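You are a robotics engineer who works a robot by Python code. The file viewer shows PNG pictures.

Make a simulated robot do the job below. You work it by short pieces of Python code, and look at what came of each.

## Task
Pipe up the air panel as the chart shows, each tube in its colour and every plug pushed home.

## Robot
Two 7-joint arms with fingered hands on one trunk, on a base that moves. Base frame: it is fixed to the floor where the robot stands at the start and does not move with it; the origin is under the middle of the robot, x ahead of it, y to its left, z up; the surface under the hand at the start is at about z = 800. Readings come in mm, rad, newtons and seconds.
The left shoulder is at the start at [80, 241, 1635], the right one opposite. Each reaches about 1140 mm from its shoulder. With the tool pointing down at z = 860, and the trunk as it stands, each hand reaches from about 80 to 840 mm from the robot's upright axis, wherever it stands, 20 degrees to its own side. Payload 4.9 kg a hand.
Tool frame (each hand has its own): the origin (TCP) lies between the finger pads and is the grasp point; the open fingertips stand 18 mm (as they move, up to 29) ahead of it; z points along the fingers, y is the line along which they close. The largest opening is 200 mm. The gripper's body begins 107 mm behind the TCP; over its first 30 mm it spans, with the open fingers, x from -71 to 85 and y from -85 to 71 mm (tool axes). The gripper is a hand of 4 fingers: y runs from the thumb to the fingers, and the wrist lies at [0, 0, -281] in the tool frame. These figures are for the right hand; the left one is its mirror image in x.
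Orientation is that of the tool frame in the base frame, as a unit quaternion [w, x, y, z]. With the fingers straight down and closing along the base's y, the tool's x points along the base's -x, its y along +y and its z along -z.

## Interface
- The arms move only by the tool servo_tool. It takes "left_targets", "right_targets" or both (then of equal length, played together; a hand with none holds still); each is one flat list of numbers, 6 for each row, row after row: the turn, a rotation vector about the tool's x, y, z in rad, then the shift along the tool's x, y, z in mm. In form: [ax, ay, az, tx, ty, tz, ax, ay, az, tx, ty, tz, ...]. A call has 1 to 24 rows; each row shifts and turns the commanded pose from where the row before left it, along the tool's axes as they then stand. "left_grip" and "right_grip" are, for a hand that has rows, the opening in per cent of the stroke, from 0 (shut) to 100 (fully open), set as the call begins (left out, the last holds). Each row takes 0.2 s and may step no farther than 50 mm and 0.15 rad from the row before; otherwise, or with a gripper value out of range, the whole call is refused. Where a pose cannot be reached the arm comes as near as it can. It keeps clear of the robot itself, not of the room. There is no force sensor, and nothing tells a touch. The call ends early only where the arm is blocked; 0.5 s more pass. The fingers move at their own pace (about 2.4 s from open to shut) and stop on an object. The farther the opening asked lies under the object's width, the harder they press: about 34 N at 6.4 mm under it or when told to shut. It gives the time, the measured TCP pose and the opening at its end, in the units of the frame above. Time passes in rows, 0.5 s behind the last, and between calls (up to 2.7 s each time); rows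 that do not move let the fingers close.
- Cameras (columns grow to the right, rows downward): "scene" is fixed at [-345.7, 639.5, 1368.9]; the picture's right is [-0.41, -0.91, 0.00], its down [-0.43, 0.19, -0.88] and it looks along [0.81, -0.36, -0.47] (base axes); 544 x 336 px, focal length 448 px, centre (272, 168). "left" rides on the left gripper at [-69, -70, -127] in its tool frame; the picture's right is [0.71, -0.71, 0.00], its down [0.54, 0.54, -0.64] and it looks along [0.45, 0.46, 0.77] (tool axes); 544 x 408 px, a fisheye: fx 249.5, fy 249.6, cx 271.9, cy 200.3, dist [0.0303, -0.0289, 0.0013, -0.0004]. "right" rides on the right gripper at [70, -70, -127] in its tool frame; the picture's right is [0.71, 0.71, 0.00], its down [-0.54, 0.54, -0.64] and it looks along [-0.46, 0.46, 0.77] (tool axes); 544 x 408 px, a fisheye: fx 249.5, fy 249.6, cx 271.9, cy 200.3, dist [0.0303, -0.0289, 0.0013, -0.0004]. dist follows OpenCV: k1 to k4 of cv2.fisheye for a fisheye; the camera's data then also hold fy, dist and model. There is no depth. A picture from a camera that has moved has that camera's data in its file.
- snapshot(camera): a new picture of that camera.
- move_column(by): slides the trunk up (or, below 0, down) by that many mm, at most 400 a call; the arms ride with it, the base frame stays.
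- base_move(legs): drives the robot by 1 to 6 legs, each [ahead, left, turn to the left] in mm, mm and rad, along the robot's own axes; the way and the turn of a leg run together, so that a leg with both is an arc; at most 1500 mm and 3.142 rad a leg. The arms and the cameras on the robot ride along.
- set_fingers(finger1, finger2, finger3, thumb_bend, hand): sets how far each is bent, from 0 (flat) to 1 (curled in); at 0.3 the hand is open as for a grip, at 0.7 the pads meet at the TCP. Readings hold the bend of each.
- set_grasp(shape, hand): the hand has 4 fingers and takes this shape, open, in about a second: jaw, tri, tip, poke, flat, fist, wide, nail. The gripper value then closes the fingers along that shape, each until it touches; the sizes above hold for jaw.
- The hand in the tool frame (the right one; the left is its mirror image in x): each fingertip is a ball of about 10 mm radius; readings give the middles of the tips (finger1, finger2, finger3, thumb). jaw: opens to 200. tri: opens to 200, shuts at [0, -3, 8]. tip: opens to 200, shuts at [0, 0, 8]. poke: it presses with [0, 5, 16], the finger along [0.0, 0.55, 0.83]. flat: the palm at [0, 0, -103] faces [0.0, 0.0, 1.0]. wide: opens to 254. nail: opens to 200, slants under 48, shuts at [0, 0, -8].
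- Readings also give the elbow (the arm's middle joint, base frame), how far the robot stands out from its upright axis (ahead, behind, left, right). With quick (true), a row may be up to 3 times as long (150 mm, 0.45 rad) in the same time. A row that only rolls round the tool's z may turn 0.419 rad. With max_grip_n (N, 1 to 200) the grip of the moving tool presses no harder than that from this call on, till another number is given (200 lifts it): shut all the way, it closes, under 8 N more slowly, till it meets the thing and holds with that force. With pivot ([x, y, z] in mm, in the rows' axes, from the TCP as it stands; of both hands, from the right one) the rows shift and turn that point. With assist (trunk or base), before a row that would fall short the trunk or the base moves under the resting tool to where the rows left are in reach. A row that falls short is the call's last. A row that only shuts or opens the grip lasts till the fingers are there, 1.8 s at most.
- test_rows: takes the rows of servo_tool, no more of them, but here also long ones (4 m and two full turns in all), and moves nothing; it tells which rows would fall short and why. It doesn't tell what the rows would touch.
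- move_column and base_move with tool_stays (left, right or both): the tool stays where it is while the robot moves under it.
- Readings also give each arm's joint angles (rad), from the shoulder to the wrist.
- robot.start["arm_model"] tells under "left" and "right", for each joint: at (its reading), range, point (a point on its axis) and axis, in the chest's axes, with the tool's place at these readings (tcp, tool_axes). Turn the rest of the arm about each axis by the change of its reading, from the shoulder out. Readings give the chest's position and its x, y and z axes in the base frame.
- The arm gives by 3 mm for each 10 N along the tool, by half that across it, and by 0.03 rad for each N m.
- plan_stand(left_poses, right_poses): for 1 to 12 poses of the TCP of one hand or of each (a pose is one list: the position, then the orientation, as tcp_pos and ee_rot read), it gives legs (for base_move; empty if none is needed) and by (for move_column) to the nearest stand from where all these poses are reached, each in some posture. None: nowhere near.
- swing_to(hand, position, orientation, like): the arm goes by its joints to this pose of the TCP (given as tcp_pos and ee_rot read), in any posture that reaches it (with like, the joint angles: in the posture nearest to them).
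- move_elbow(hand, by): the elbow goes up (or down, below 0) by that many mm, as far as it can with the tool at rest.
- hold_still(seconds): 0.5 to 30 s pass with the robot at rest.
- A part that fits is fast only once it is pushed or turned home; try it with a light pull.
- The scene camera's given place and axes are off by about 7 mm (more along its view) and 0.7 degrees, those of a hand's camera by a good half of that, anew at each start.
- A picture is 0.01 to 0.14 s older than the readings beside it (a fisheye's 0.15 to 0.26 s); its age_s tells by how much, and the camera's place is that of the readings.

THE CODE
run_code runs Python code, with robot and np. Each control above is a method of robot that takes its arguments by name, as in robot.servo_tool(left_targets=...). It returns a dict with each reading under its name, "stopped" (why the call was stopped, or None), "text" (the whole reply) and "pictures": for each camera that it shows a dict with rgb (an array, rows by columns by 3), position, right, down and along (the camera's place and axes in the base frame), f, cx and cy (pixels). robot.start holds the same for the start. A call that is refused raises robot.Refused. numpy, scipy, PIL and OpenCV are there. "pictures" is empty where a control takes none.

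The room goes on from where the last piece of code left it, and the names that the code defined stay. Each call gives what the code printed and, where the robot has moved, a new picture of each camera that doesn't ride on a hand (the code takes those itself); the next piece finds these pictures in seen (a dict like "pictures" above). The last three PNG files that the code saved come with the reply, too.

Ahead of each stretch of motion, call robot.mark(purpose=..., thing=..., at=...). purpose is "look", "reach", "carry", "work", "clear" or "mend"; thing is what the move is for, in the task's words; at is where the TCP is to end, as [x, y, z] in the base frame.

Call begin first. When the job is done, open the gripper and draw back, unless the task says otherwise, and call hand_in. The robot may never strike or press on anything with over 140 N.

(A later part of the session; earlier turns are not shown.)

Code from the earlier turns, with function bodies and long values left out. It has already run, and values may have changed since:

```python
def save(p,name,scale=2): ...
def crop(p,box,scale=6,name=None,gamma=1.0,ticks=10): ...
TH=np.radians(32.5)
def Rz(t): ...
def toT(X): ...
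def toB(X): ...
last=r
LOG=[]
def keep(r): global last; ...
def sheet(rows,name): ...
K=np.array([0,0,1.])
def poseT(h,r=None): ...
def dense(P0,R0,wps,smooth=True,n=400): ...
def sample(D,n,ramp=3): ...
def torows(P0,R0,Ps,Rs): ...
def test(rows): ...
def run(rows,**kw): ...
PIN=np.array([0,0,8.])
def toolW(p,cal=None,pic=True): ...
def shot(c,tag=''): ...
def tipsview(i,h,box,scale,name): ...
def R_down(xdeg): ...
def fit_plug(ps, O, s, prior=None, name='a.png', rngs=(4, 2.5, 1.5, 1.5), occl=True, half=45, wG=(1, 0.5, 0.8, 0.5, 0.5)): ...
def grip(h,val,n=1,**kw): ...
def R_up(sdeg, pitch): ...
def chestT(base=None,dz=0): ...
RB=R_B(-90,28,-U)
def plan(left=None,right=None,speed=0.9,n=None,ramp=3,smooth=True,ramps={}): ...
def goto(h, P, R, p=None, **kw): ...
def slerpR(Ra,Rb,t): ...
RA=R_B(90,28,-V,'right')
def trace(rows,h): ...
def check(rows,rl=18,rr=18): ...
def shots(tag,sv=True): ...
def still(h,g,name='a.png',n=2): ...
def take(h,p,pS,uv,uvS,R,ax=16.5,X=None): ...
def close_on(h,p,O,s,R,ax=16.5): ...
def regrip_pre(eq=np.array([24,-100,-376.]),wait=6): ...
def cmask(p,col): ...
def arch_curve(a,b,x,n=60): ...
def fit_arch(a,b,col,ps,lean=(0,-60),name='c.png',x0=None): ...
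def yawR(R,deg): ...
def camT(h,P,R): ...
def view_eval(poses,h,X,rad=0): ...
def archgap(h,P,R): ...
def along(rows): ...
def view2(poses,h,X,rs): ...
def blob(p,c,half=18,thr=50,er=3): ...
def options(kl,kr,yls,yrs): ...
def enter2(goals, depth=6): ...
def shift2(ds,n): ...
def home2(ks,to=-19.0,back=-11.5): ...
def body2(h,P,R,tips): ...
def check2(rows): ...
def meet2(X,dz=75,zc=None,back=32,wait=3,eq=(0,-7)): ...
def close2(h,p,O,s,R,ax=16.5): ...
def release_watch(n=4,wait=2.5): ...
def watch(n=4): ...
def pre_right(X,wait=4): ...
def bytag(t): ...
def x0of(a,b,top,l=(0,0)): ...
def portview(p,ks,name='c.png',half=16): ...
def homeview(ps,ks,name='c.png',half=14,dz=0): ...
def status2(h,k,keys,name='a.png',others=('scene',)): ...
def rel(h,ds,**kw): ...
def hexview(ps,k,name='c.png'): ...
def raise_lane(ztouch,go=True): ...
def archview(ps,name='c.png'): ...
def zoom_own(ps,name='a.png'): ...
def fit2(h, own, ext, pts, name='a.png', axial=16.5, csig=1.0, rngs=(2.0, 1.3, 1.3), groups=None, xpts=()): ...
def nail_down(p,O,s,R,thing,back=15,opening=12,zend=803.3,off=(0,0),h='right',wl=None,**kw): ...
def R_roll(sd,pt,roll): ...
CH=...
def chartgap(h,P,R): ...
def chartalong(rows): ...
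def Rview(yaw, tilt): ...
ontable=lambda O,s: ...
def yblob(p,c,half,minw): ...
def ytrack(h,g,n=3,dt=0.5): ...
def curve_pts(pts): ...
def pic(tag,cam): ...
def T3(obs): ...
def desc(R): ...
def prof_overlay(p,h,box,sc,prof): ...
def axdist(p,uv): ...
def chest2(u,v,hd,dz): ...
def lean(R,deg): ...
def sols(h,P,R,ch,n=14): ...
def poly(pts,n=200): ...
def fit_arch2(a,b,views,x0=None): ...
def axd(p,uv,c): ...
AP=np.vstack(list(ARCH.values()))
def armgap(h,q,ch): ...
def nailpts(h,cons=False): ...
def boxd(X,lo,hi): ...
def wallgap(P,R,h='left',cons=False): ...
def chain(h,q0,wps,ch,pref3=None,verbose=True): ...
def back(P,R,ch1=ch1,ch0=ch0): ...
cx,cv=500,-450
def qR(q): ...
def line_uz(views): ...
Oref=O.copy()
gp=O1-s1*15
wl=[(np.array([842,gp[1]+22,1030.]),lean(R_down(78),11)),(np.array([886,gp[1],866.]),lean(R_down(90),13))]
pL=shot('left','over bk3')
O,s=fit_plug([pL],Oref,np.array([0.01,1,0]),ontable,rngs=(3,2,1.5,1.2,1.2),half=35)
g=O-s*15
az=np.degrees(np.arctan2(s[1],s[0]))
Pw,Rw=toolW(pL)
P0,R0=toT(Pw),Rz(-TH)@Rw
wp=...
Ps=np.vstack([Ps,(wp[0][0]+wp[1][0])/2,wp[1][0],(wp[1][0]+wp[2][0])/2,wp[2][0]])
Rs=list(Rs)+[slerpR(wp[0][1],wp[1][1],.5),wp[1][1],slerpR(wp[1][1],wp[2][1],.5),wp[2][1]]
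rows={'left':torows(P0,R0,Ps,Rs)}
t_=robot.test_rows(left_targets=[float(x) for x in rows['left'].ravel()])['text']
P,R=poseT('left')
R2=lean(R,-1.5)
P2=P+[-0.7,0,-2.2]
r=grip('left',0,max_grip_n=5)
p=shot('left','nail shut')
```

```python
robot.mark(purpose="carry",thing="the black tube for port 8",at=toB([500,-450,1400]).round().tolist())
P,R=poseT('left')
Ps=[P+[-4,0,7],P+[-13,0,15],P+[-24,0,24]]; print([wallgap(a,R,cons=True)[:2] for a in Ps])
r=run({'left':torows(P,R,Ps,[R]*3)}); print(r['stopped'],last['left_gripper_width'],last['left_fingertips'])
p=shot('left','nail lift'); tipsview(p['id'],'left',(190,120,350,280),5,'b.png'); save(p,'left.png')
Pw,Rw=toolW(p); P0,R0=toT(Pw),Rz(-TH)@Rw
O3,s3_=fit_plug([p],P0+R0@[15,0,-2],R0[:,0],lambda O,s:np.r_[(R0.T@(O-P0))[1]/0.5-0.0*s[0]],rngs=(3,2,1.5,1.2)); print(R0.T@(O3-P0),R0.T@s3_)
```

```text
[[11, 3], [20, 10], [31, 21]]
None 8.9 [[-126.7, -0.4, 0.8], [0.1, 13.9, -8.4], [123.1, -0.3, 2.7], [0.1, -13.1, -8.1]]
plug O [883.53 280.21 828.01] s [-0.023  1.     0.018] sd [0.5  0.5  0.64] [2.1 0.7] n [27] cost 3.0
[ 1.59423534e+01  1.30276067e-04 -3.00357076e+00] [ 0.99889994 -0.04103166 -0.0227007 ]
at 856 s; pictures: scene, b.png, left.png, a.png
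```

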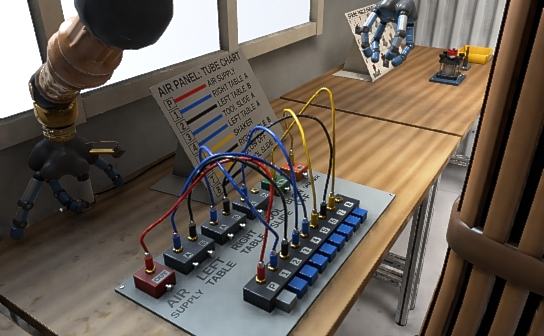

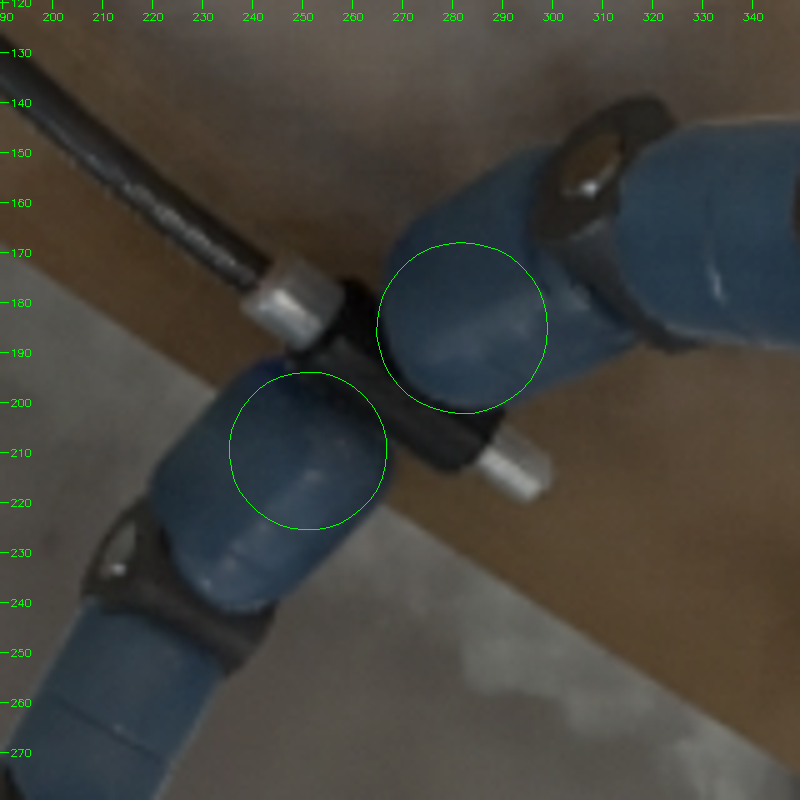

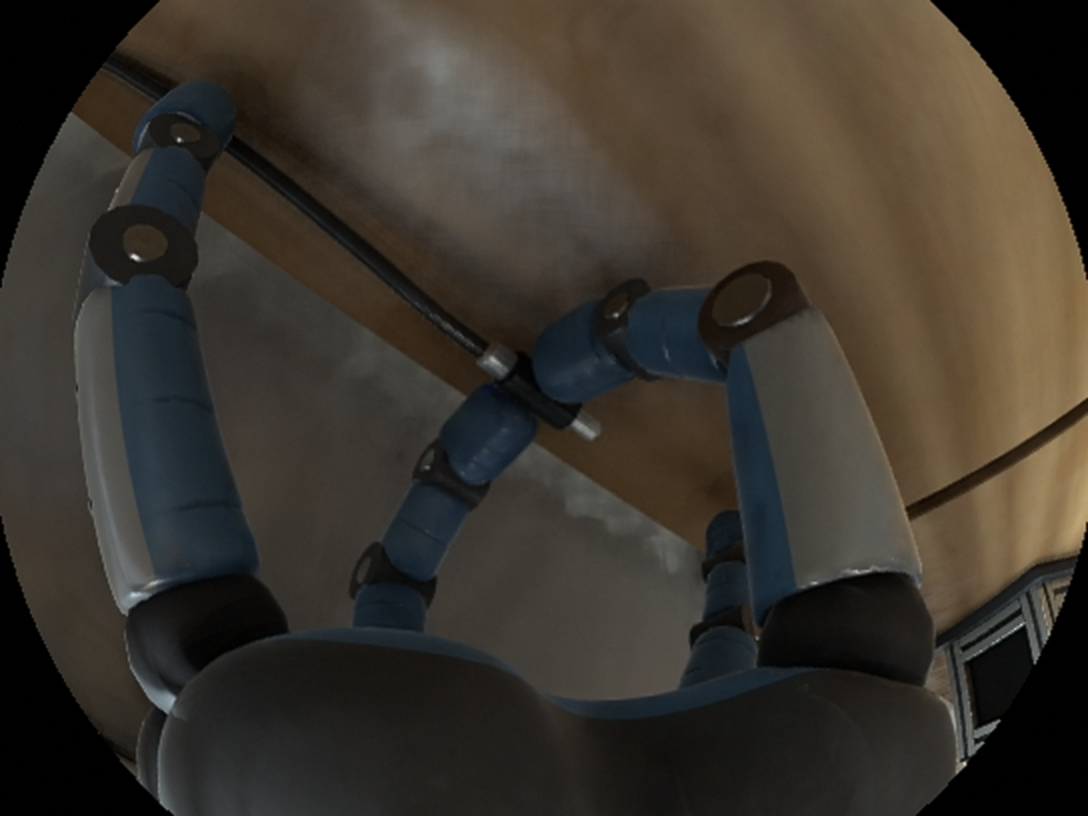

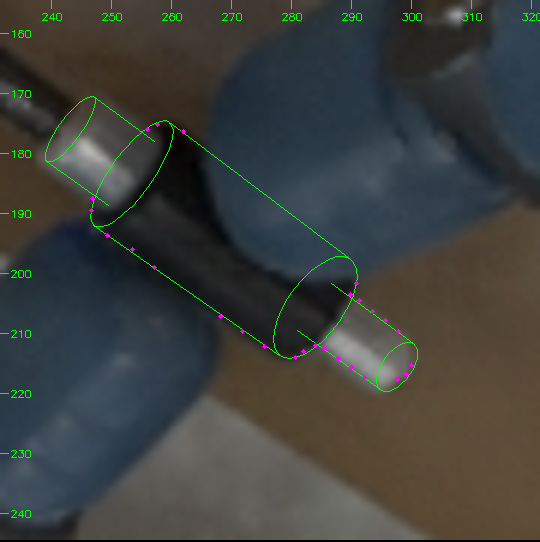

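```python
for i in (155,212,303,360,371,449,581):
    p_=LOG[i]; Pw,Rw=toolW(p_); Pa,Ra=toT(Pw),Rz(-TH)@Rw
    Oa,sa=fit_plug([p_],Pa+Ra@[15,0,-3],Ra[:,0],lambda O,s:np.r_[(Ra.T@(O-Pa))[1]/0.5],rngs=(4,3,2,1.5,1.2),name=None); print(i,p_['tag'],p_['r']['right_gripper_width'],(Ra.T@(Oa-Pa)).round(1),(Ra.T@sa).round(2))
ch1=chestT(); qLj=np.array(last['left_joint angles'])
Rh=R_up(-85,78)
W=[('l1',[852,262,950],lean(R_up(82,10),5)),('l2',[835,225,1170],R_up(45,38)),('l3',[840,185,1380],R_up(0,60)),
      ('l4',[835,150,1640],R_up(-30,62)),('l5',[750,-170,1645],R_up(-55,64)),('l6',[cx+25,cv+30,1600],R_up(-78,70)),('hang',[cx,cv,1400],Rh)]
chain('left',qLj,W,ch1)
```

```text
plug O [ 339.5  -490.57  828.86] s [-0.933  0.088 -0.35 ] sd [0.41 0.5  0.91] [0.  0.6] n [31] cost 4.6
155 nail lift 7.8 [18.5  0.2 -0.6] [0.93 0.12 0.35]
plug O [ 286.32 -345.06  833.16] s [ 0.146 -0.971  0.192] sd [0.49 0.35 0.83] [0.6 1.5] n [30] cost 3.7
212 nail lift 7.9 [14.9  0.  -6.5] [ 0.98 -0.06 -0.19]
plug O [ 296.38 -557.    830.39] s [-0.92   0.185 -0.347] sd [0.55 0.49 0.9 ] [1.8 1.1] n [27] cost 5.3
303 nail lift 6.7 [14.4  0.1 -3.2] [0.92 0.18 0.34]
plug O [ 359.16 -587.94  828.66] s [-0.926  0.15  -0.346] sd [0.55 0.63 1.11] [1.7 0. ] n [22] cost 11.5
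360 nail lift 6.1 [13.9  0.3 -1.3] [0.92 0.17 0.35]
plug O [ 221.34 -411.74  786.05] s [-0.671  0.711 -0.21 ] sd [0.96 0.18 0.38] [2.  0.5] n [28] cost 5.4
371 pinched 10.6 [13.3  0.1 -5.8] [ 0.98  0.02 -0.21]
plug O [ 326.39 -508.74  832.84] s [-0.997  0.04  -0.062] sd [0.46 0.44 0.89] [2.4 2.1] n [27] cost 5.8
449 nail lift 7.8 [13.2  0.1 -4.5] [ 1.   -0.07  0.06]
plug O [ 385.21 -629.71  829.59] s [-0.994  0.008  0.11 ] sd [0.64 0.9  1.54] [1.9 1.8] n [29] cost 8.9
581 nail lift 9.1 [13.5  0.7 -3.5] [ 0.99  0.04 -0.11]
  l1     [ 1.14  0.79 -1.65  1.43  0.59 -1.42  0.49] err 0.0 margin 0.59 q6min 1.24 elb [470, 414, 1319] armgap 209
  l2     [ 1.09  1.19 -1.9   2.01  0.48 -1.75  0.42] err 0.0 margin 0.26 q6min 1.50 elb [541, 475, 1457] armgap 245
  l3     [ 1.32  1.58 -1.93  2.46  0.21 -1.29  0.11] err 0.0 margin 0.10 q6min 1.29 elb [481, 569, 1626] armgap 337
  l4     [ 1.6   1.81 -1.31  2.36  1.22 -0.68 -0.74] err 0.0 margin 0.07 q6min 0.68 elb [366, 602, 1755] armgap 459
  l5     [ 0.91  1.63 -1.23  2.35  1.04 -0.97 -0.64] err 0.0 margin 0.15 q6min 0.76 elb [616, 441, 1677] armgap 536
  l6     [ 0.27  1.47 -1.35  2.33  0.64 -1.06 -0.5 ] err 0.0 margin 0.16 q6min 0.99 elb [697, 172, 1600] armgap 486
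  hang   [ 0.37  1.02 -1.73  2.21  0.08 -0.69 -0.62] err 0.0 margin 0.23 q6min 0.69 elb [629, 204, 1397] armgap 285
at 856 s; pictures: none, as the robot has not moved
```

```python
wl=[(np.array([850,264,945.]),lean(R_up(83,10),5)),(np.array([835,240,1150.]),R_up(48,38)),(np.array([840,215,1326.]),R_up(8,66))]
rows=plan(left=wl,speed=0.7,ramp=3); test(rows)
print([wallgap(*a,cons=True) for a in trace(rows,'left')])
chain('left',qLj,[('a',*w) for w in wl]+[('l4',[835,190,1640],R_up(-25,68)),('l5',[750,-170,1645],R_up(-55,70)),('l6',[cx+25,cv+30,1600],R_up(-78,74)),('hang',[cx,cv,1400],Rh)],ch1)
```

```text
23 rows; every row is in reach
left fingertips at the last pose, as now bent (base frame): [[561.0, 605.0, 1214.0], [599.0, 619.0, 1329.0], [636.0, 669.0, 1435.0], [581.0, 640.0, 1329.0]]
[[36, 24, 107], [42, 26, 99], [51, 26, 88], [60, 26, 80], [66, 31, 75], [72, 37, 69], [77, 47, 53], [83, 47, 40], [90, 51, 33], [86, 56, 34], [81, 62, 40], [76, 68, 49], [72, 74, 60], [71, 80, 69], [71, 83, 80], [71, 86, 92], [73, 77, 105], [75, 69, 118], [78, 62, 131], [82, 57, 144], [86, 55, 156], [88, 54, 164], [89, 54, 167]]
  a      [ 1.15  0.78 -1.65  1.42  0.59 -1.41  0.5 ] err 0.0 margin 0.59 q6min 1.23 elb [468, 412, 1317] armgap 207
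  a      [ 1.1   1.17 -1.92  1.97  0.47 -1.73  0.45] err 0.0 margin 0.27 q6min 1.50 elb [535, 475, 1448] armgap 240
  a      [ 1.28  1.49 -2.12  2.4  -0.07 -1.44  0.27] err 0.0 margin 0.16 q6min 1.44 elb [492, 558, 1581] armgap 313
  l4     [ 1.72  1.96 -1.43  2.42  0.84 -0.48 -0.34] err 0.0 margin 0.04 q6min 0.48 elb [313, 594, 1810] armgap 378
  l5     [ 0.95  1.65 -1.31  2.4   0.85 -0.85 -0.51] err 0.0 margin 0.09 q6min 0.56 elb [604, 457, 1682] armgap 539
  l6     [ 0.29  1.46 -1.4   2.35  0.52 -1.01 -0.43] err 0.0 margin 0.12 q6min 0.89 elb [697, 181, 1596] armgap 483
  hang   [ 0.36  1.06 -1.76  2.21  0.05 -0.68 -0.54] err 0.0 margin 0.22 q6min 0.68 elb [639, 203, 1413] armgap 302
at 857 s; pictures: scene
```

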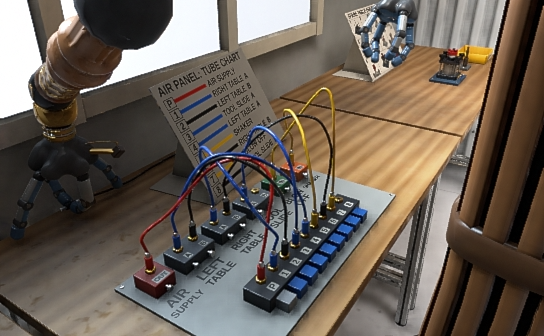

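```python
r=run(rows,max_grip_n=8,left_grip=0); print(r['stopped'],last['left_gripper_width'],poseT('left')[0].round(1),desc(poseT('left')[1]),last['left_joint angles'],toT(last['left_elbow']).round())
pL=shot('left','lifted bk3'); pS=shot('scene','lifted bk3'); save(pL,'left.png'); save(pS,'scene.png')
```

```text
None 8.0 [ 843.6  214.6 1326.1] z az    8 tilt  66 | x az    8 el  66 [1.319, 1.45, -2.086, 2.41, -0.066, -1.436, 0.201] [ 484.  567. 1562.]
at 862 s; pictures: scene, left.png, scene.png
```

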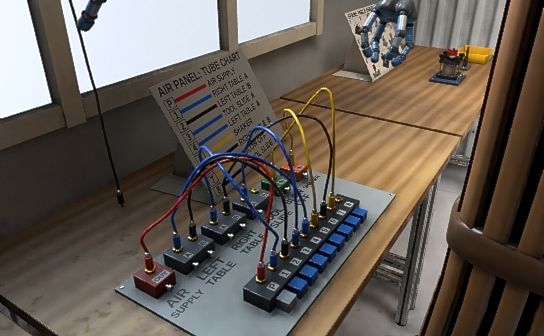

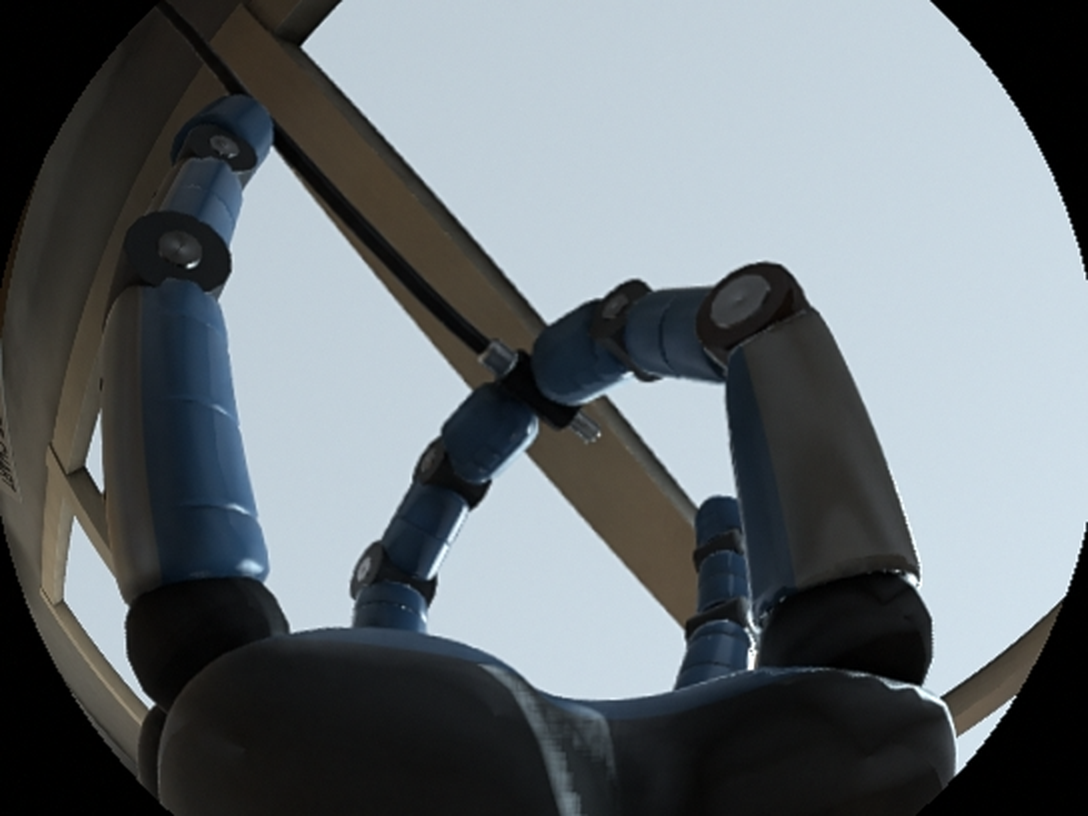

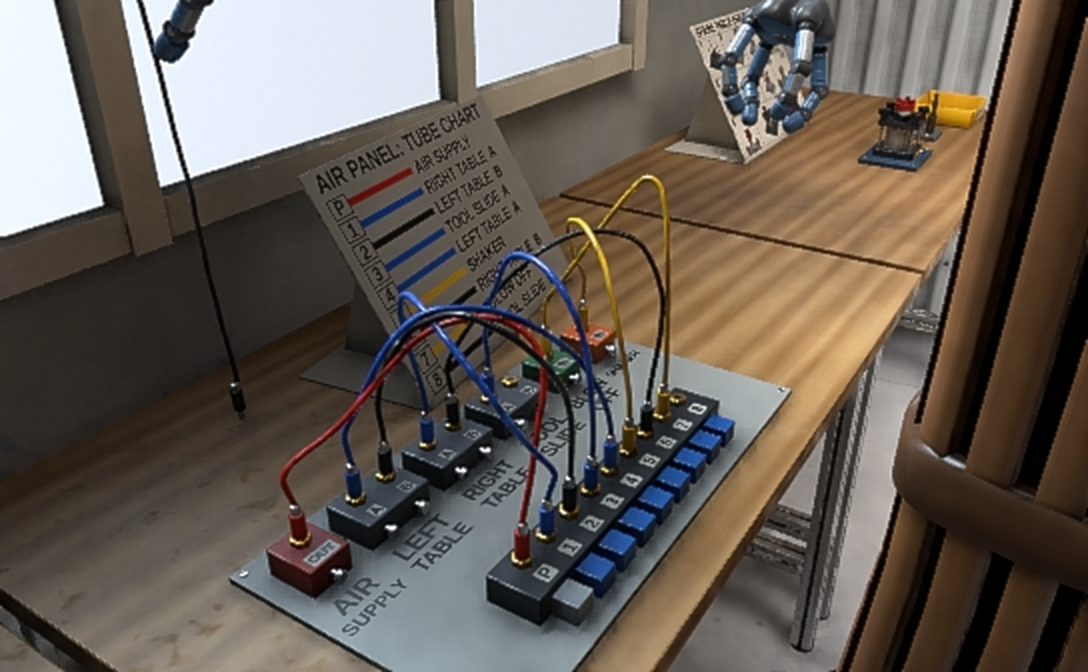

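```python
qLj=np.array(last['left_joint angles'])
PA,RA_=np.array([765,175,1590.]),R_up(-45,70)
def trap(n,ramp):
    t=np.linspace(0,n,n*20+1); v=np.minimum(np.minimum(t/ramp,(n-t)/ramp),1); s=np.cumsum(v); s=s/s[-1]; return s[20::20]
def carry_rows(P0,R0):
    n=24; f=trap(n,6.5); PB=np.array([cx,cv,1400.]); Ps=P0+np.outer(f,PB-P0); t=np.clip((np.arange(1,n+1)-10)/14,0,1); Ps[:,2]=P0[2]+(PB[2]-P0[2])*(3*t**2-2*t**3)
    return Ps,[slerpR(R0,Rh,min(1,a*1.3)) for a in f]
Ps,Rs=carry_rows(PA,RA_)
OB=np.vstack([AP,CH])
def tubegap(P): 
    X=P-np.outer(np.linspace(0,525,20),K); return round(np.linalg.norm(X[:,None]-OB[None],axis=2).min())
rowsA=plan(left=[(PA,RA_)],speed=0.55,ramp=5); test(rowsA); print([tubegap(a[0]) for a in trace(rowsA,'left')],[tubegap(P) for P in Ps], np.linalg.norm(np.diff(Ps,axis=0),axis=1).max())
chain('left',qLj,[('A',PA,RA_)]+[('B%d'%i,Ps[i],Rs[i]) for i in (6,10,14,18,23)],ch1)
P,R=poseT('left'); print(robot.test_rows(left_targets=[float(x) for x in torows(P,R,[PA]+list(Ps[2::3]),[RA_]+Rs[2::3]).ravel()])['text'])
```

```text
17 rows; every row is in reach
left fingertips at the last pose, as now bent (base frame): [[517.0, 566.0, 1478.0], [540.0, 548.0, 1592.0], [594.0, 549.0, 1696.0], [545.0, 574.0, 1592.0]]
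[135, 132, 130, 126, 122, 117, 112, 108, 104, 101, 97, 94, 92, 91, 90, 89, 89] [87, 80, 70, 59, 54, 63, 81, 98, 116, 134, 123, 116, 116, 122, 133, 150, 175, 205, 226, 231, 236, 242, 245, 246] 43.74483391129578
  A      [ 1.85  1.99 -1.62  2.43  0.16  0.04  0.07] err 1.0 margin 0.01 q6min 0.04 elb [262, 596, 1816] armgap 372
  B6     [ 1.66  1.94 -1.59  2.56  0.16 -0.08  0.08] err 4.8 margin 0.01 q6min 0.02 elb [342, 593, 1798] armgap 546
  B10    [ 1.29  1.91 -1.61  2.56  0.06 -0.2   0.19] err 21.4 margin 0.01 q6min 0.11 elb [484, 538, 1783] armgap 546
  B14    [ 0.85  1.74 -1.77  2.54 -0.06 -0.49  0.12] err 19.1 margin 0.01 q6min 0.29 elb [629, 415, 1703] armgap 479
  B18    [ 0.46  1.49 -1.87  2.35 -0.13 -0.65 -0.01] err 0.0 margin 0.07 q6min 0.57 elb [690, 255, 1590] armgap 383
  B23    [ 0.28  1.34 -1.9   2.21 -0.2  -0.71 -0.06] err 0.0 margin 0.28 q6min 0.69 elb [684, 177, 1523] armgap 337
left hand would fall short: row 4, 5, 6, 7, 8, 9 (row 4: joint 4 at its end (1 is at the shoulder); short by 97.0 mm and 0.122 rad; another posture of the arm reaches the last pose; with assist the robot looks for a place from which the rows are in reach)
left fingertips at the last pose, as now bent (base frame): [[653.0, -96.0, 1284.0], [649.0, -112.0, 1401.0], [682.0, -134.0, 1511.0], [670.0, -96.0, 1401.0]]
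at 866 s; pictures: scene
```

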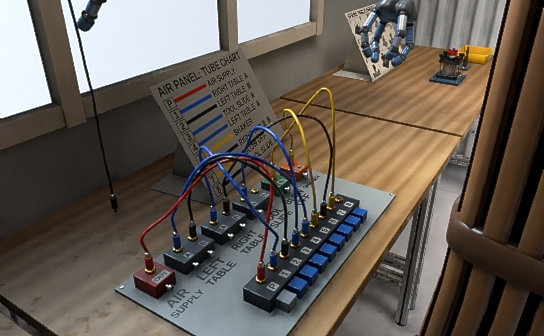

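```python
SHL=(ch1[0]+ch1[1]@np.array([73,240,1]))[:2]; print(SHL)
PA,RA_=np.array([862,205,1640.]),R_up(-14,68)
def carry_rows(P0,R0):
    n=24; f=trap(n,6.5); PB=np.array([cx,cv,1400.]); a0,a1=[np.arctan2(*(P[:2]-SHL)[::-1]) for P in(P0,PB)]; r0,r1=[np.linalg.norm(P[:2]-SHL) for P in(P0,PB)]
    a=a0+f*(a1-a0); r_=r0+f*(r1-r0); t=np.clip((np.arange(1,n+1)-11)/13,0,1)
    return np.column_stack([SHL[0]+r_*np.cos(a),SHL[1]+r_*np.sin(a),P0[2]+(PB[2]-P0[2])*(3*t**2-2*t**3)]),[slerpR(R0,Rh,x) for x in f]
Ps,Rs=carry_rows(PA,RA_)
rowsA=plan(left=[(PA,RA_)],speed=0.7,ramp=3); print(len(rowsA['left']),[wallgap(*a)[:2] for a in trace(rowsA,'left')][::3],[tubegap(P) for P in Ps], np.linalg.norm(np.diff(Ps,axis=0),axis=1).max())
chain('left',qLj,[('A',PA,RA_)]+[('B%d'%i,Ps[i],Rs[i]) for i in (6,10,14,18,23)],ch1)
P,R=poseT('left'); print(robot.test_rows(left_targets=[float(x) for x in torows(P,R,[PA]+list(Ps[1::2]),[RA_]+Rs[1::2]).ravel()])['text'])
```

```text
[249.37748825 184.8247027 ]
12 [[84, 49], [80, 43], [76, 37], [73, 33]] [142, 135, 123, 109, 96, 89, 80, 70, 60, 53, 54, 62, 77, 96, 116, 135, 156, 179, 200, 216, 229, 238, 244, 246] 54.07495680263239
  A      [ 1.6   1.78 -1.35  2.41  0.81 -0.86 -0.33] err 0.0 margin 0.06 q6min 0.86 elb [368, 605, 1740] armgap 383
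  B6     [ 1.29  1.65 -1.33  2.39  0.78 -0.91 -0.41] err 0.0 margin 0.15 q6min 0.89 elb [493, 559, 1684] armgap 544
  B10    [ 0.99  1.58 -1.33  2.36  0.72 -0.92 -0.44] err 0.0 margin 0.17 q6min 0.92 elb [596, 469, 1652] armgap 531
  B14    [ 0.69  1.44 -1.44  2.35  0.52 -0.89 -0.46] err 0.0 margin 0.19 q6min 0.89 elb [661, 355, 1582] armgap 486
  B18    [ 0.46  1.2  -1.63  2.29  0.23 -0.8  -0.53] err 0.0 margin 0.21 q6min 0.80 elb [663, 245, 1472] armgap 371
  B23    [ 0.37  1.04 -1.74  2.21  0.07 -0.69 -0.59] err 0.0 margin 0.31 q6min 0.69 elb [633, 204, 1404] armgap 292
every row is in reach
left fingertips at the last pose, as now bent (base frame): [[653.0, -96.0, 1284.0], [649.0, -112.0, 1401.0], [682.0, -134.0, 1511.0], [670.0, -96.0, 1401.0]]
at 866 s; pictures: scene
```

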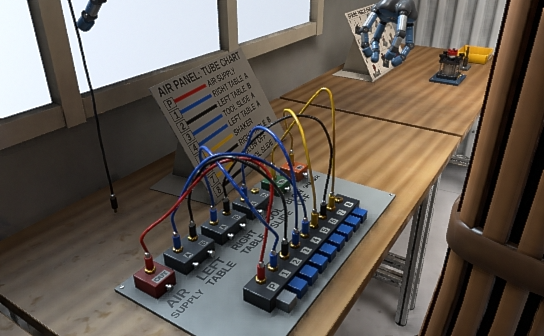

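```python
PA=np.array([852,205,1642.])
def carry_rows(P0,R0):
    n=24; f=trap(n,6); PB=np.array([cx,cv,1400.]); a0,a1=[np.arctan2(*(P[:2]-SHL)[::-1]) for P in(P0,PB)]; r0,r1=[np.linalg.norm(P[:2]-SHL) for P in(P0,PB)]
    a=a0+f*(a1-a0); r_=r0+f*(r1-r0); z=np.r_[np.zeros(10),trap(14,3)]
    return np.column_stack([SHL[0]+r_*np.cos(a),SHL[1]+r_*np.sin(a),P0[2]+(PB[2]-P0[2])*z]),[slerpR(R0,Rh,x) for x in f]
Ps,Rs=carry_rows(PA,RA_); mx=np.linalg.norm(np.diff(Ps,axis=0),axis=1).max(); print(mx,min(tubegap(P) for P in Ps))
if mx<49.5:
    robot.mark(purpose="carry",thing="the black tube for port 8",at=toB([cx,cv,1400]).round().tolist())
    r=run(plan(left=[(PA,RA_)],speed=0.75,ramp=3)); P,R=poseT('left'); print(r['stopped'],P.round(1),last['left_gripper_width'])
    if np.linalg.norm(P-PA)<8 and last['left_gripper_width']>6:
        Ps,Rs=carry_rows(P,R); r=run({'left':torows(P,R,Ps,Rs)}); print(r['stopped'],poseT('left')[0].round(1),desc(poseT('left')[1]),last['left_gripper_width'],last['left_joint angles'])
    pL,pR,pS=shots('carried bk3')
```

```text
50.74569599682981 53
at 866 s; pictures: none, as the robot has not moved
```

```python
def carry_rows(P0,R0):
    n=24; f=trap(n,6); PB=np.array([cx,cv,1400.]); a0,a1=[np.arctan2(*(P[:2]-SHL)[::-1]) for P in(P0,PB)]; r0,r1=[np.linalg.norm(P[:2]-SHL) for P in(P0,PB)]
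    a=a0+f*(a1-a0); r_=r0+f*(r1-r0); t=np.arange(1,n+1); vz=np.interp(t,[10,12,18,21,22,24.7],[0,14,16,28,28,0]); z=np.cumsum(vz)/vz.sum()
    return np.column_stack([SHL[0]+r_*np.cos(a),SHL[1]+r_*np.sin(a),P0[2]+(PB[2]-P0[2])*z]),[slerpR(R0,Rh,x) for x in f]
Ps,Rs=carry_rows(PA,RA_); mx=np.linalg.norm(np.diff(Ps,axis=0),axis=1).max(); print(mx,min(tubegap(P) for P in Ps))
if mx<49.6:
    robot.mark(purpose="carry",thing="the black tube for port 8",at=toB([cx,cv,1400]).round().tolist())
    r=run(plan(left=[(PA,RA_)],speed=0.75,ramp=3)); P,R=poseT('left'); print(r['stopped'],P.round(1),last['left_gripper_width'])
    if np.linalg.norm(P-PA)<8 and last['left_gripper_width']>6:
        Ps,Rs=carry_rows(P,R); r=run({'left':torows(P,R,Ps,Rs)}); print(r['stopped'],poseT('left')[0].round(1),desc(poseT('left')[1]),last['left_gripper_width'],last['left_joint angles'])
    pL,pR,pS=shots('carried bk3')
```

```text
48.562246039889 50
None [ 852.3  205.5 1641.2] 8.0
None [ 501.1 -450.3 1398. ] z az  -85 tilt  78 | x az  -85 el  78 8.0 [0.319, 1.223, -1.843, 2.222, -0.112, -0.709, -0.258]
at 876 s; pictures: scene, left.png, right.png, scene.png
```

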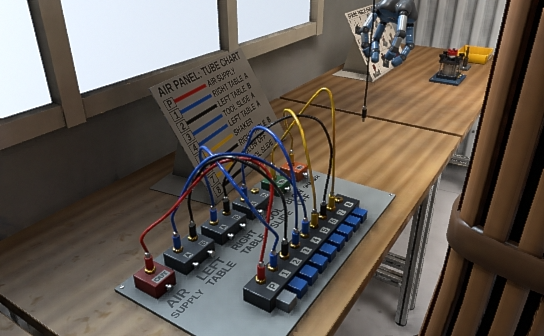

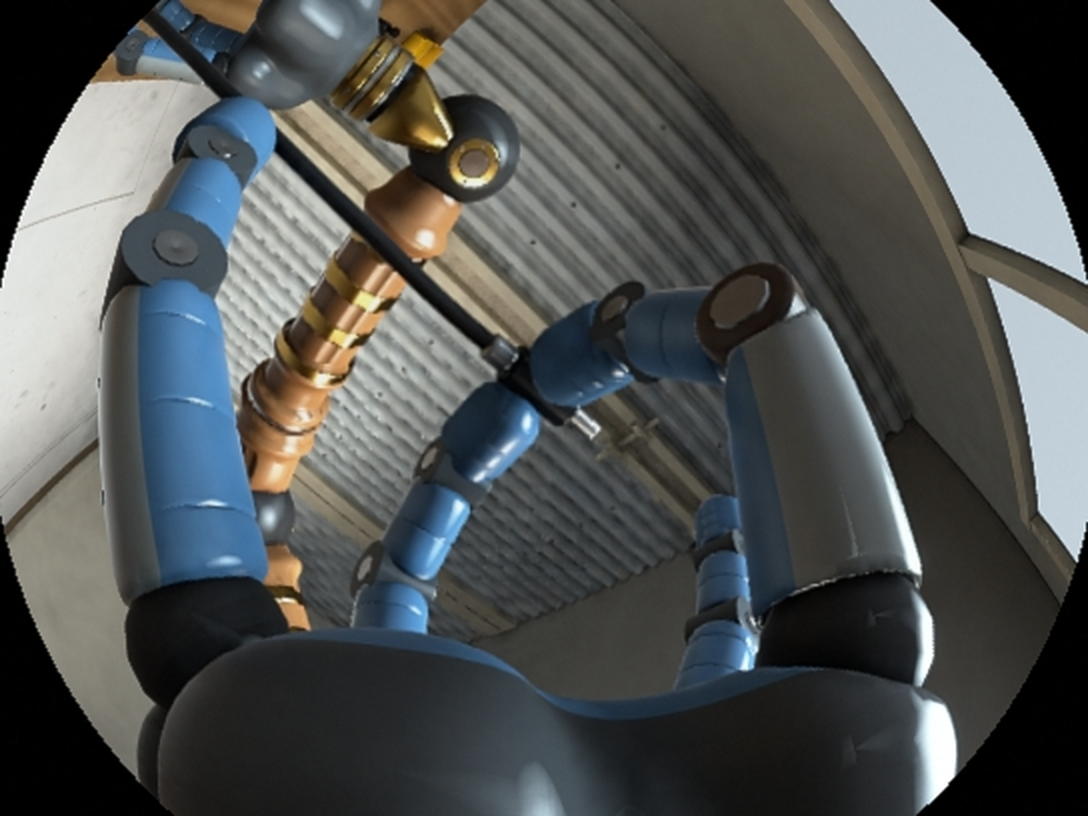

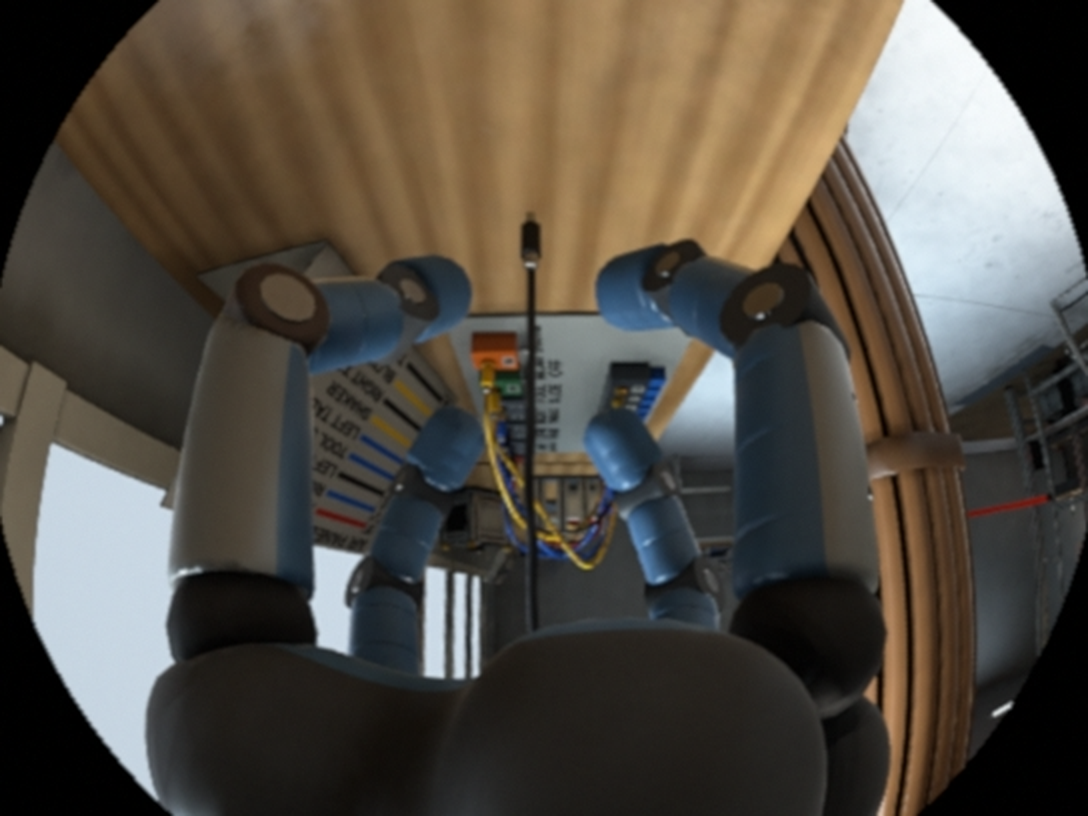

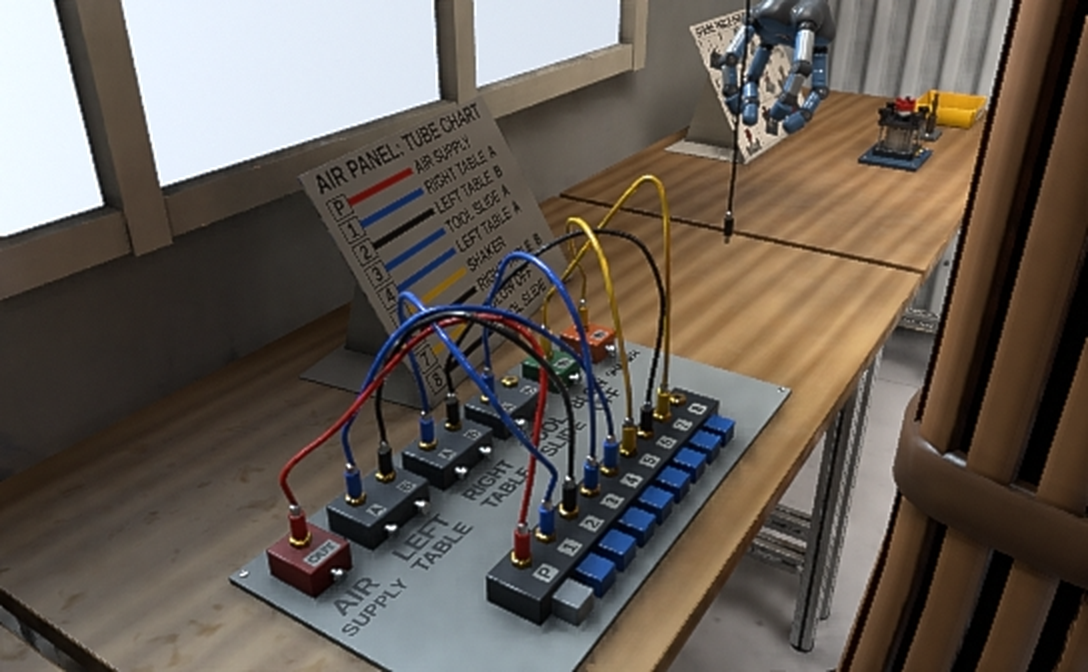

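```python
keep(robot.hold_still(seconds=3))
obs=[]
for i in range(3):
    if i: keep(robot.hold_still(seconds=0.5))
    obs.append((shot('right','sway'),shot('scene','sway'))); print(last['time'])
sheet([[crop(a,(235,80,295,150),6,None,0.8) for a,b in obs],[crop(b,(345,90,390,135),8,None,0.8) for a,b in obs]],'a.png')
tipsview(obs[-1][1]['id'],'right',(345,10,425,80),10,'b.png')
```

```text
882.0
882.6
883.2
at 883 s; pictures: scene, a.png, b.png
```

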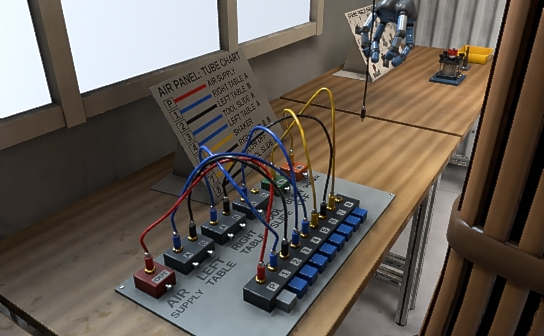

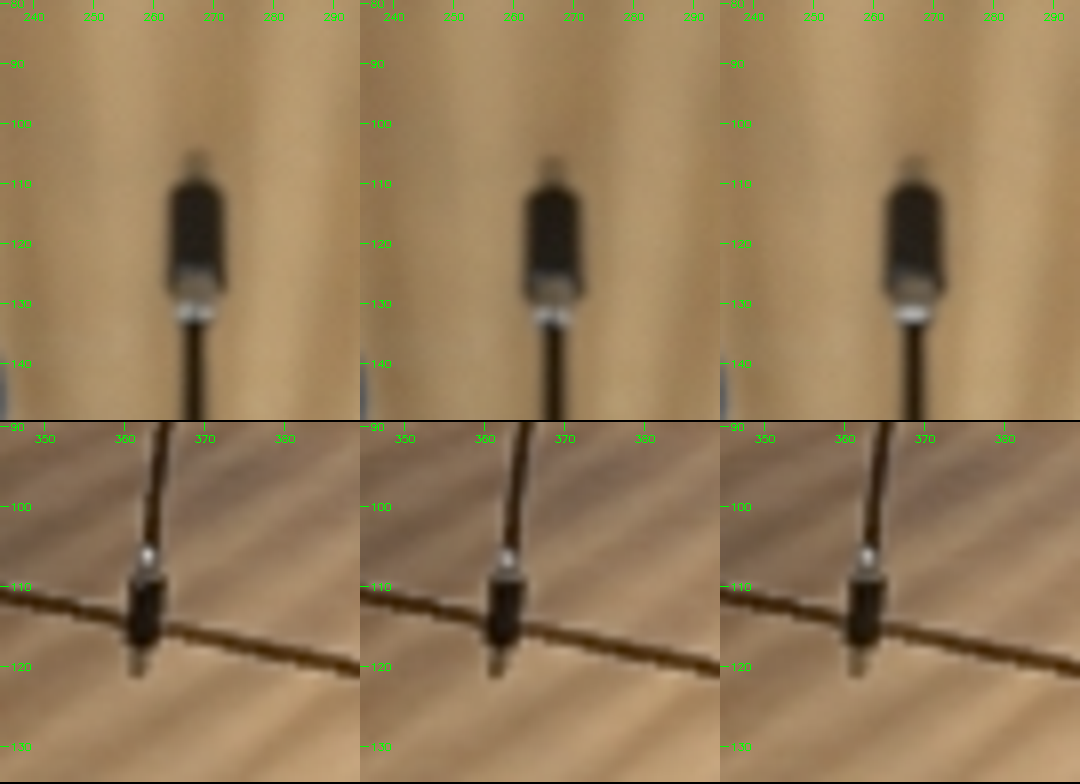

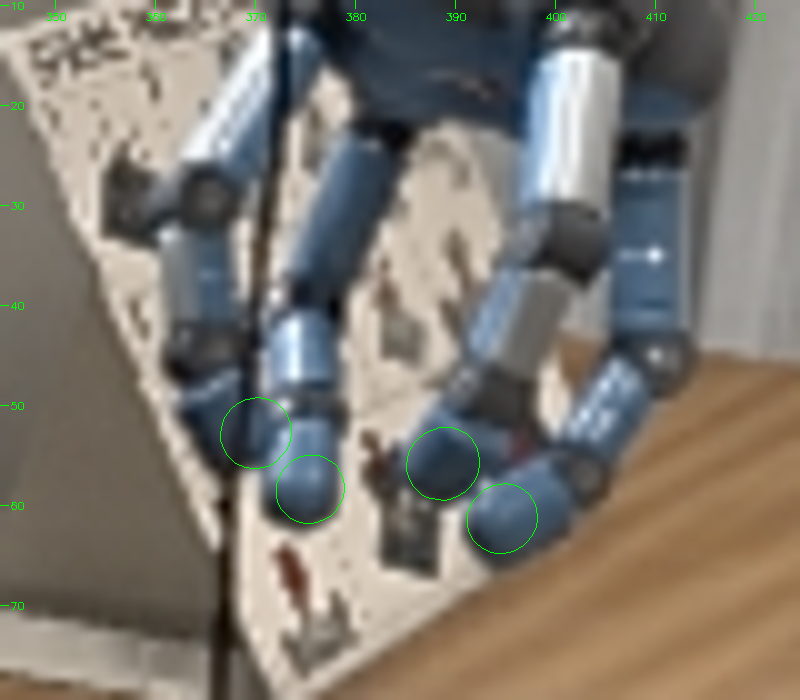

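```python
a,b=obs[-1]
O,s=take('right',a,b,(266.7,119),(362.5,113),RA)
g=O-s*16.5; pre=g-RA[:,2]*32-RA@PIN; Pw,Rw=toolW(a); P0=toT(Pw); print(g,pre,P0)
robot.mark(purpose="reach",thing="the tube's hanging plug",at=toB(g-RA@PIN).round().tolist())
mid=np.array([P0[0]+0.8*(pre[0]-P0[0]),P0[1]+0.45*(pre[1]-P0[1]),(P0[2]+pre[2])/2])
r=goto('right',pre,RA,a,via=[(mid,RA)],speed=0.45,ramp=2); print(r['stopped'],poseT('right')[0].round(1),last['right_joint angles'])
p,pS=still('right',g,name='b.png',n=2)
```

```text
tri [ 501.7 -446.5  894.4] [array([-0.7,  0.3]), array([0.3, 0.1])]
plug O [ 501.11 -444.09  882.06] s [ 0.021  0.007 -1.   ] sd [0.2  0.56 0.45] [1.9 1.1] n [35, 37] cost 10.9
[ 500.76548888 -444.20843333  898.55593349] [ 500.76548888 -462.98729584  933.8738372 ] [ 498.17217064 -549.92524884 1044.51842547]
None [ 502.9 -460.8  933.6] [-1.482, -0.75, 1.187, 1.644, 1.197, -1.372, -2.417]
at 886 s; pictures: scene, a.png, b.png
```

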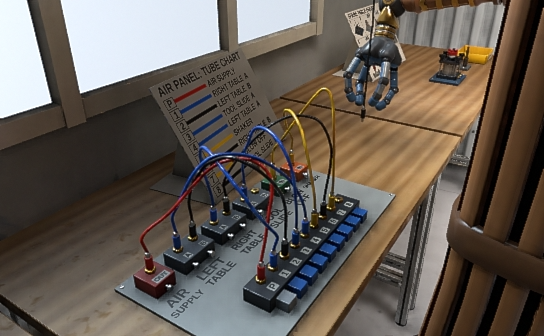

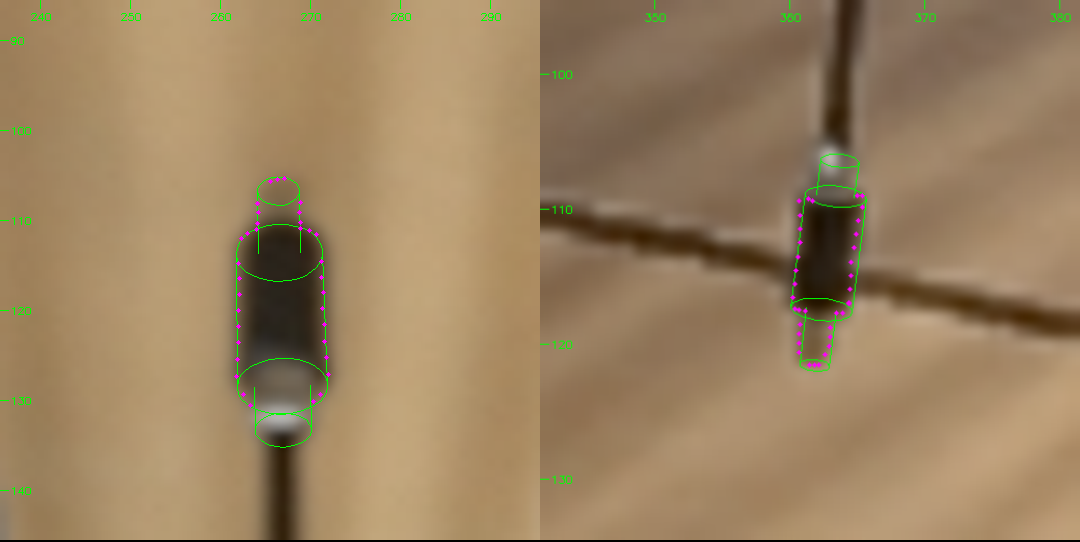

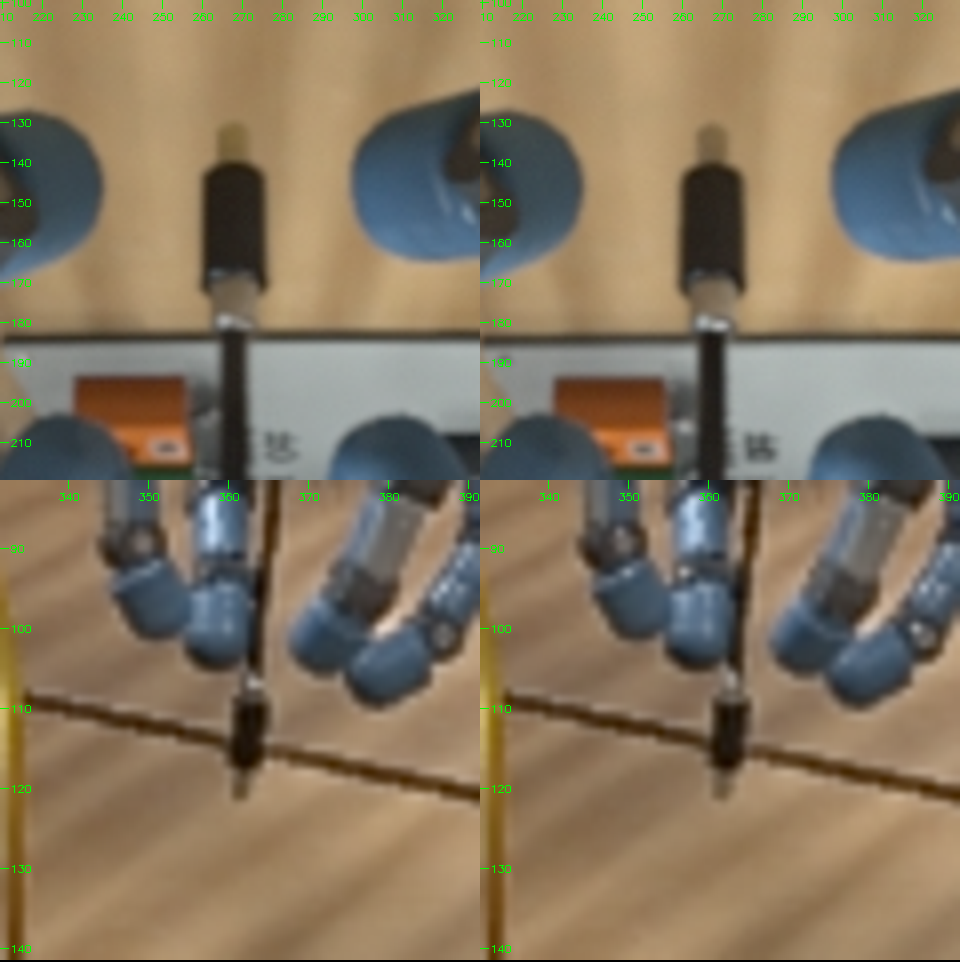

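```python
O,s=take('right',p,pS,(267.5,157),(362.5,113),RA)
```

```text
tri [ 502.3 -445.4  895. ] [array([-0.1,  0.1]), array([0., 0.])]
plug O [ 502.2  -444.43  882.5 ] s [ 0.004  0.033 -0.999] sd [0.13 0.49 0.32] [1.5 0.9] n [35, 37] cost 7.0
at 886 s; pictures: a.png
```

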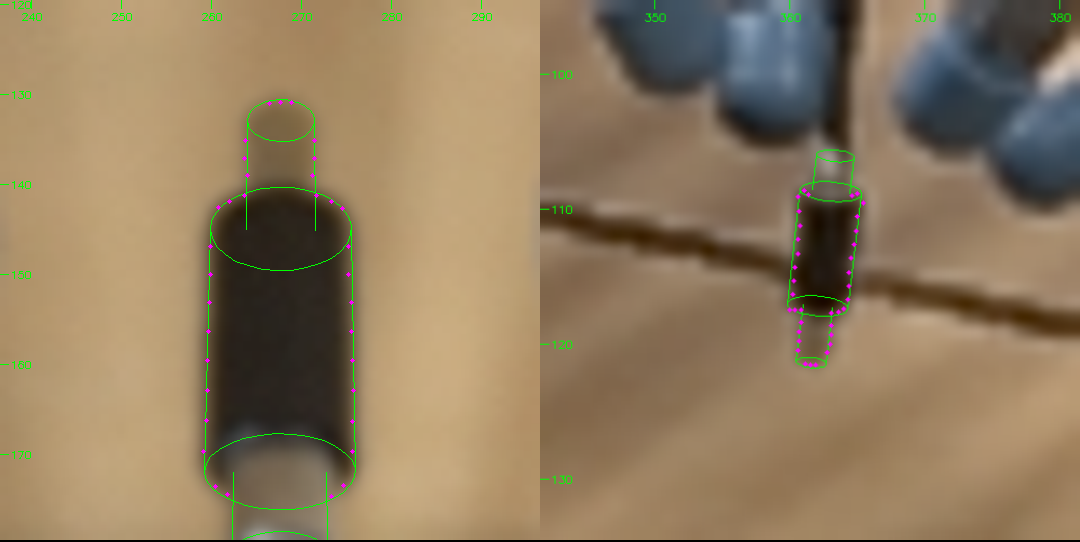

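```python
p=close2('right',p,O,s,RA)
if last['right_gripper_width']>7: r=grip('right',0,max_grip_n=14); print(last['right_gripper_width'],last['left_gripper_width'])
```

```text
right width 8.7 [[14.6, 1.5, 7.7], [1.0, 12.7, 7.5], [-11.8, -1.5, 8.9], [-0.1, -13.8, 8.6]]
right O [ 3.52 -3.45 22.68] s [ 0.175 -0.207  0.962] tilt 15.7 tip [ 5.79 -6.14 35.19] sd tip [0.44 0.43 0.81] sd ang [0.7 0.7] axial 14.9 off [ 0.5 -0.2 -0.1] n [38]
8.6 8.0
at 890 s; pictures: scene, b.png
```

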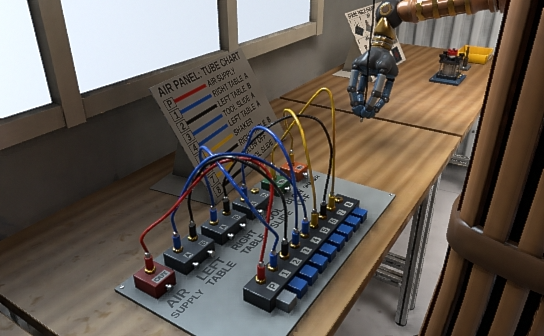

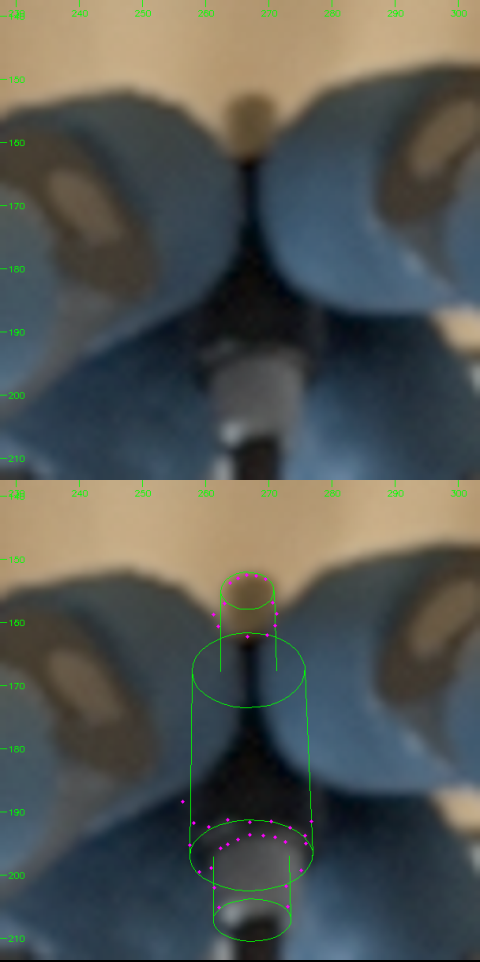

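```python
PB0,_=poseT('right'); PA0,R0=poseT('left'); Bh=np.array([490,-595,1288.]); PA1=Bh+[-10,158,-338]
wr=[(PB0+(Bh-PB0)*[0.4,0.4,0.33],RA),(PB0+(Bh-PB0)*[0.75,0.75,0.67],RA),(Bh,RA)]
wl=[(PA0+[18,172,-80],slerpR(R0,RB,0.33)),(PA1+[12,170,140],slerpR(R0,RB,0.7)),(PA1,RB)]
rows=plan(left=wl,right=wr,speed=0.95,ramp=3); check(rows,60,18); test(rows)
def nailgap(P,R,h='left'):
    S_=nailpts(h); X=P+S_[:,:3]@R.T; return [round((np.linalg.norm(X[:,None]-Y[None],axis=2).min(1)-S_[:,3]).min()) for Y in (AP,CH)]
print([nailgap(*a) for a in trace(rows,'left')][::2])
chain('left',last['left_joint angles'],[('s',*w) for w in wl],ch1);chain('right',last['right_joint angles'],[('s',*w) for w in wr],ch1)
```

```text
dist [486, 452, 413, 374, 322, 281, 284, 316, 332, 357, 373] gap [159, 189, 226, 230, 205, 193, 189, 213, 212, 215, 216]
21 rows; every row is in reach
left fingertips at the last pose, as now bent (base frame): [[610.0, -216.0, 983.0], [649.0, -109.0, 961.0], [671.0, -7.0, 906.0], [625.0, -104.0, 954.0]]
right fingertips at the last pose, as now bent (base frame): [[727.0, -249.0, 1277.0], [719.0, -234.0, 1286.0], [734.0, -225.0, 1285.0], [743.0, -238.0, 1277.0]]
[[342, 389], [292, 385], [237, 382], [199, 361], [162, 342], [116, 274], [91, 214], [84, 178], [128, 158], [155, 153], [176, 153]]
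  s      [ 0.75  0.98 -2.02  2.5   0.04 -1.04 -0.02] err 0.0 margin 0.06 q6min 0.79 elb [578, 340, 1372] armgap 278
  s      [ 0.89  0.64 -2.2   2.19  0.13 -1.14  0.42] err 0.0 margin 0.10 q6min 1.08 elb [463, 315, 1263] armgap 157
  s      [ 0.01  0.45 -1.35  1.46  0.47 -1.08  0.72] err 0.1 margin 0.52 q6min 1.08 elb [440, 106, 1237] armgap 84
  s      [-1.46 -0.82  1.33  1.77  1.27 -1.55 -2.38] err 0.0 margin 0.34 q6min 1.45 elb [86, -602, 1321] armgap 492
  s      [-1.48 -0.93  1.54  1.88  1.44 -1.73 -2.31] err 0.0 margin 0.22 q6min 1.64 elb [83, -641, 1368] armgap 580
  s      [-1.54 -1.06  1.76  1.91  1.64 -1.86 -2.23] err 0.0 margin 0.09 q6min 1.80 elb [94, -679, 1423] armgap 595
at 890 s; pictures: scene
```

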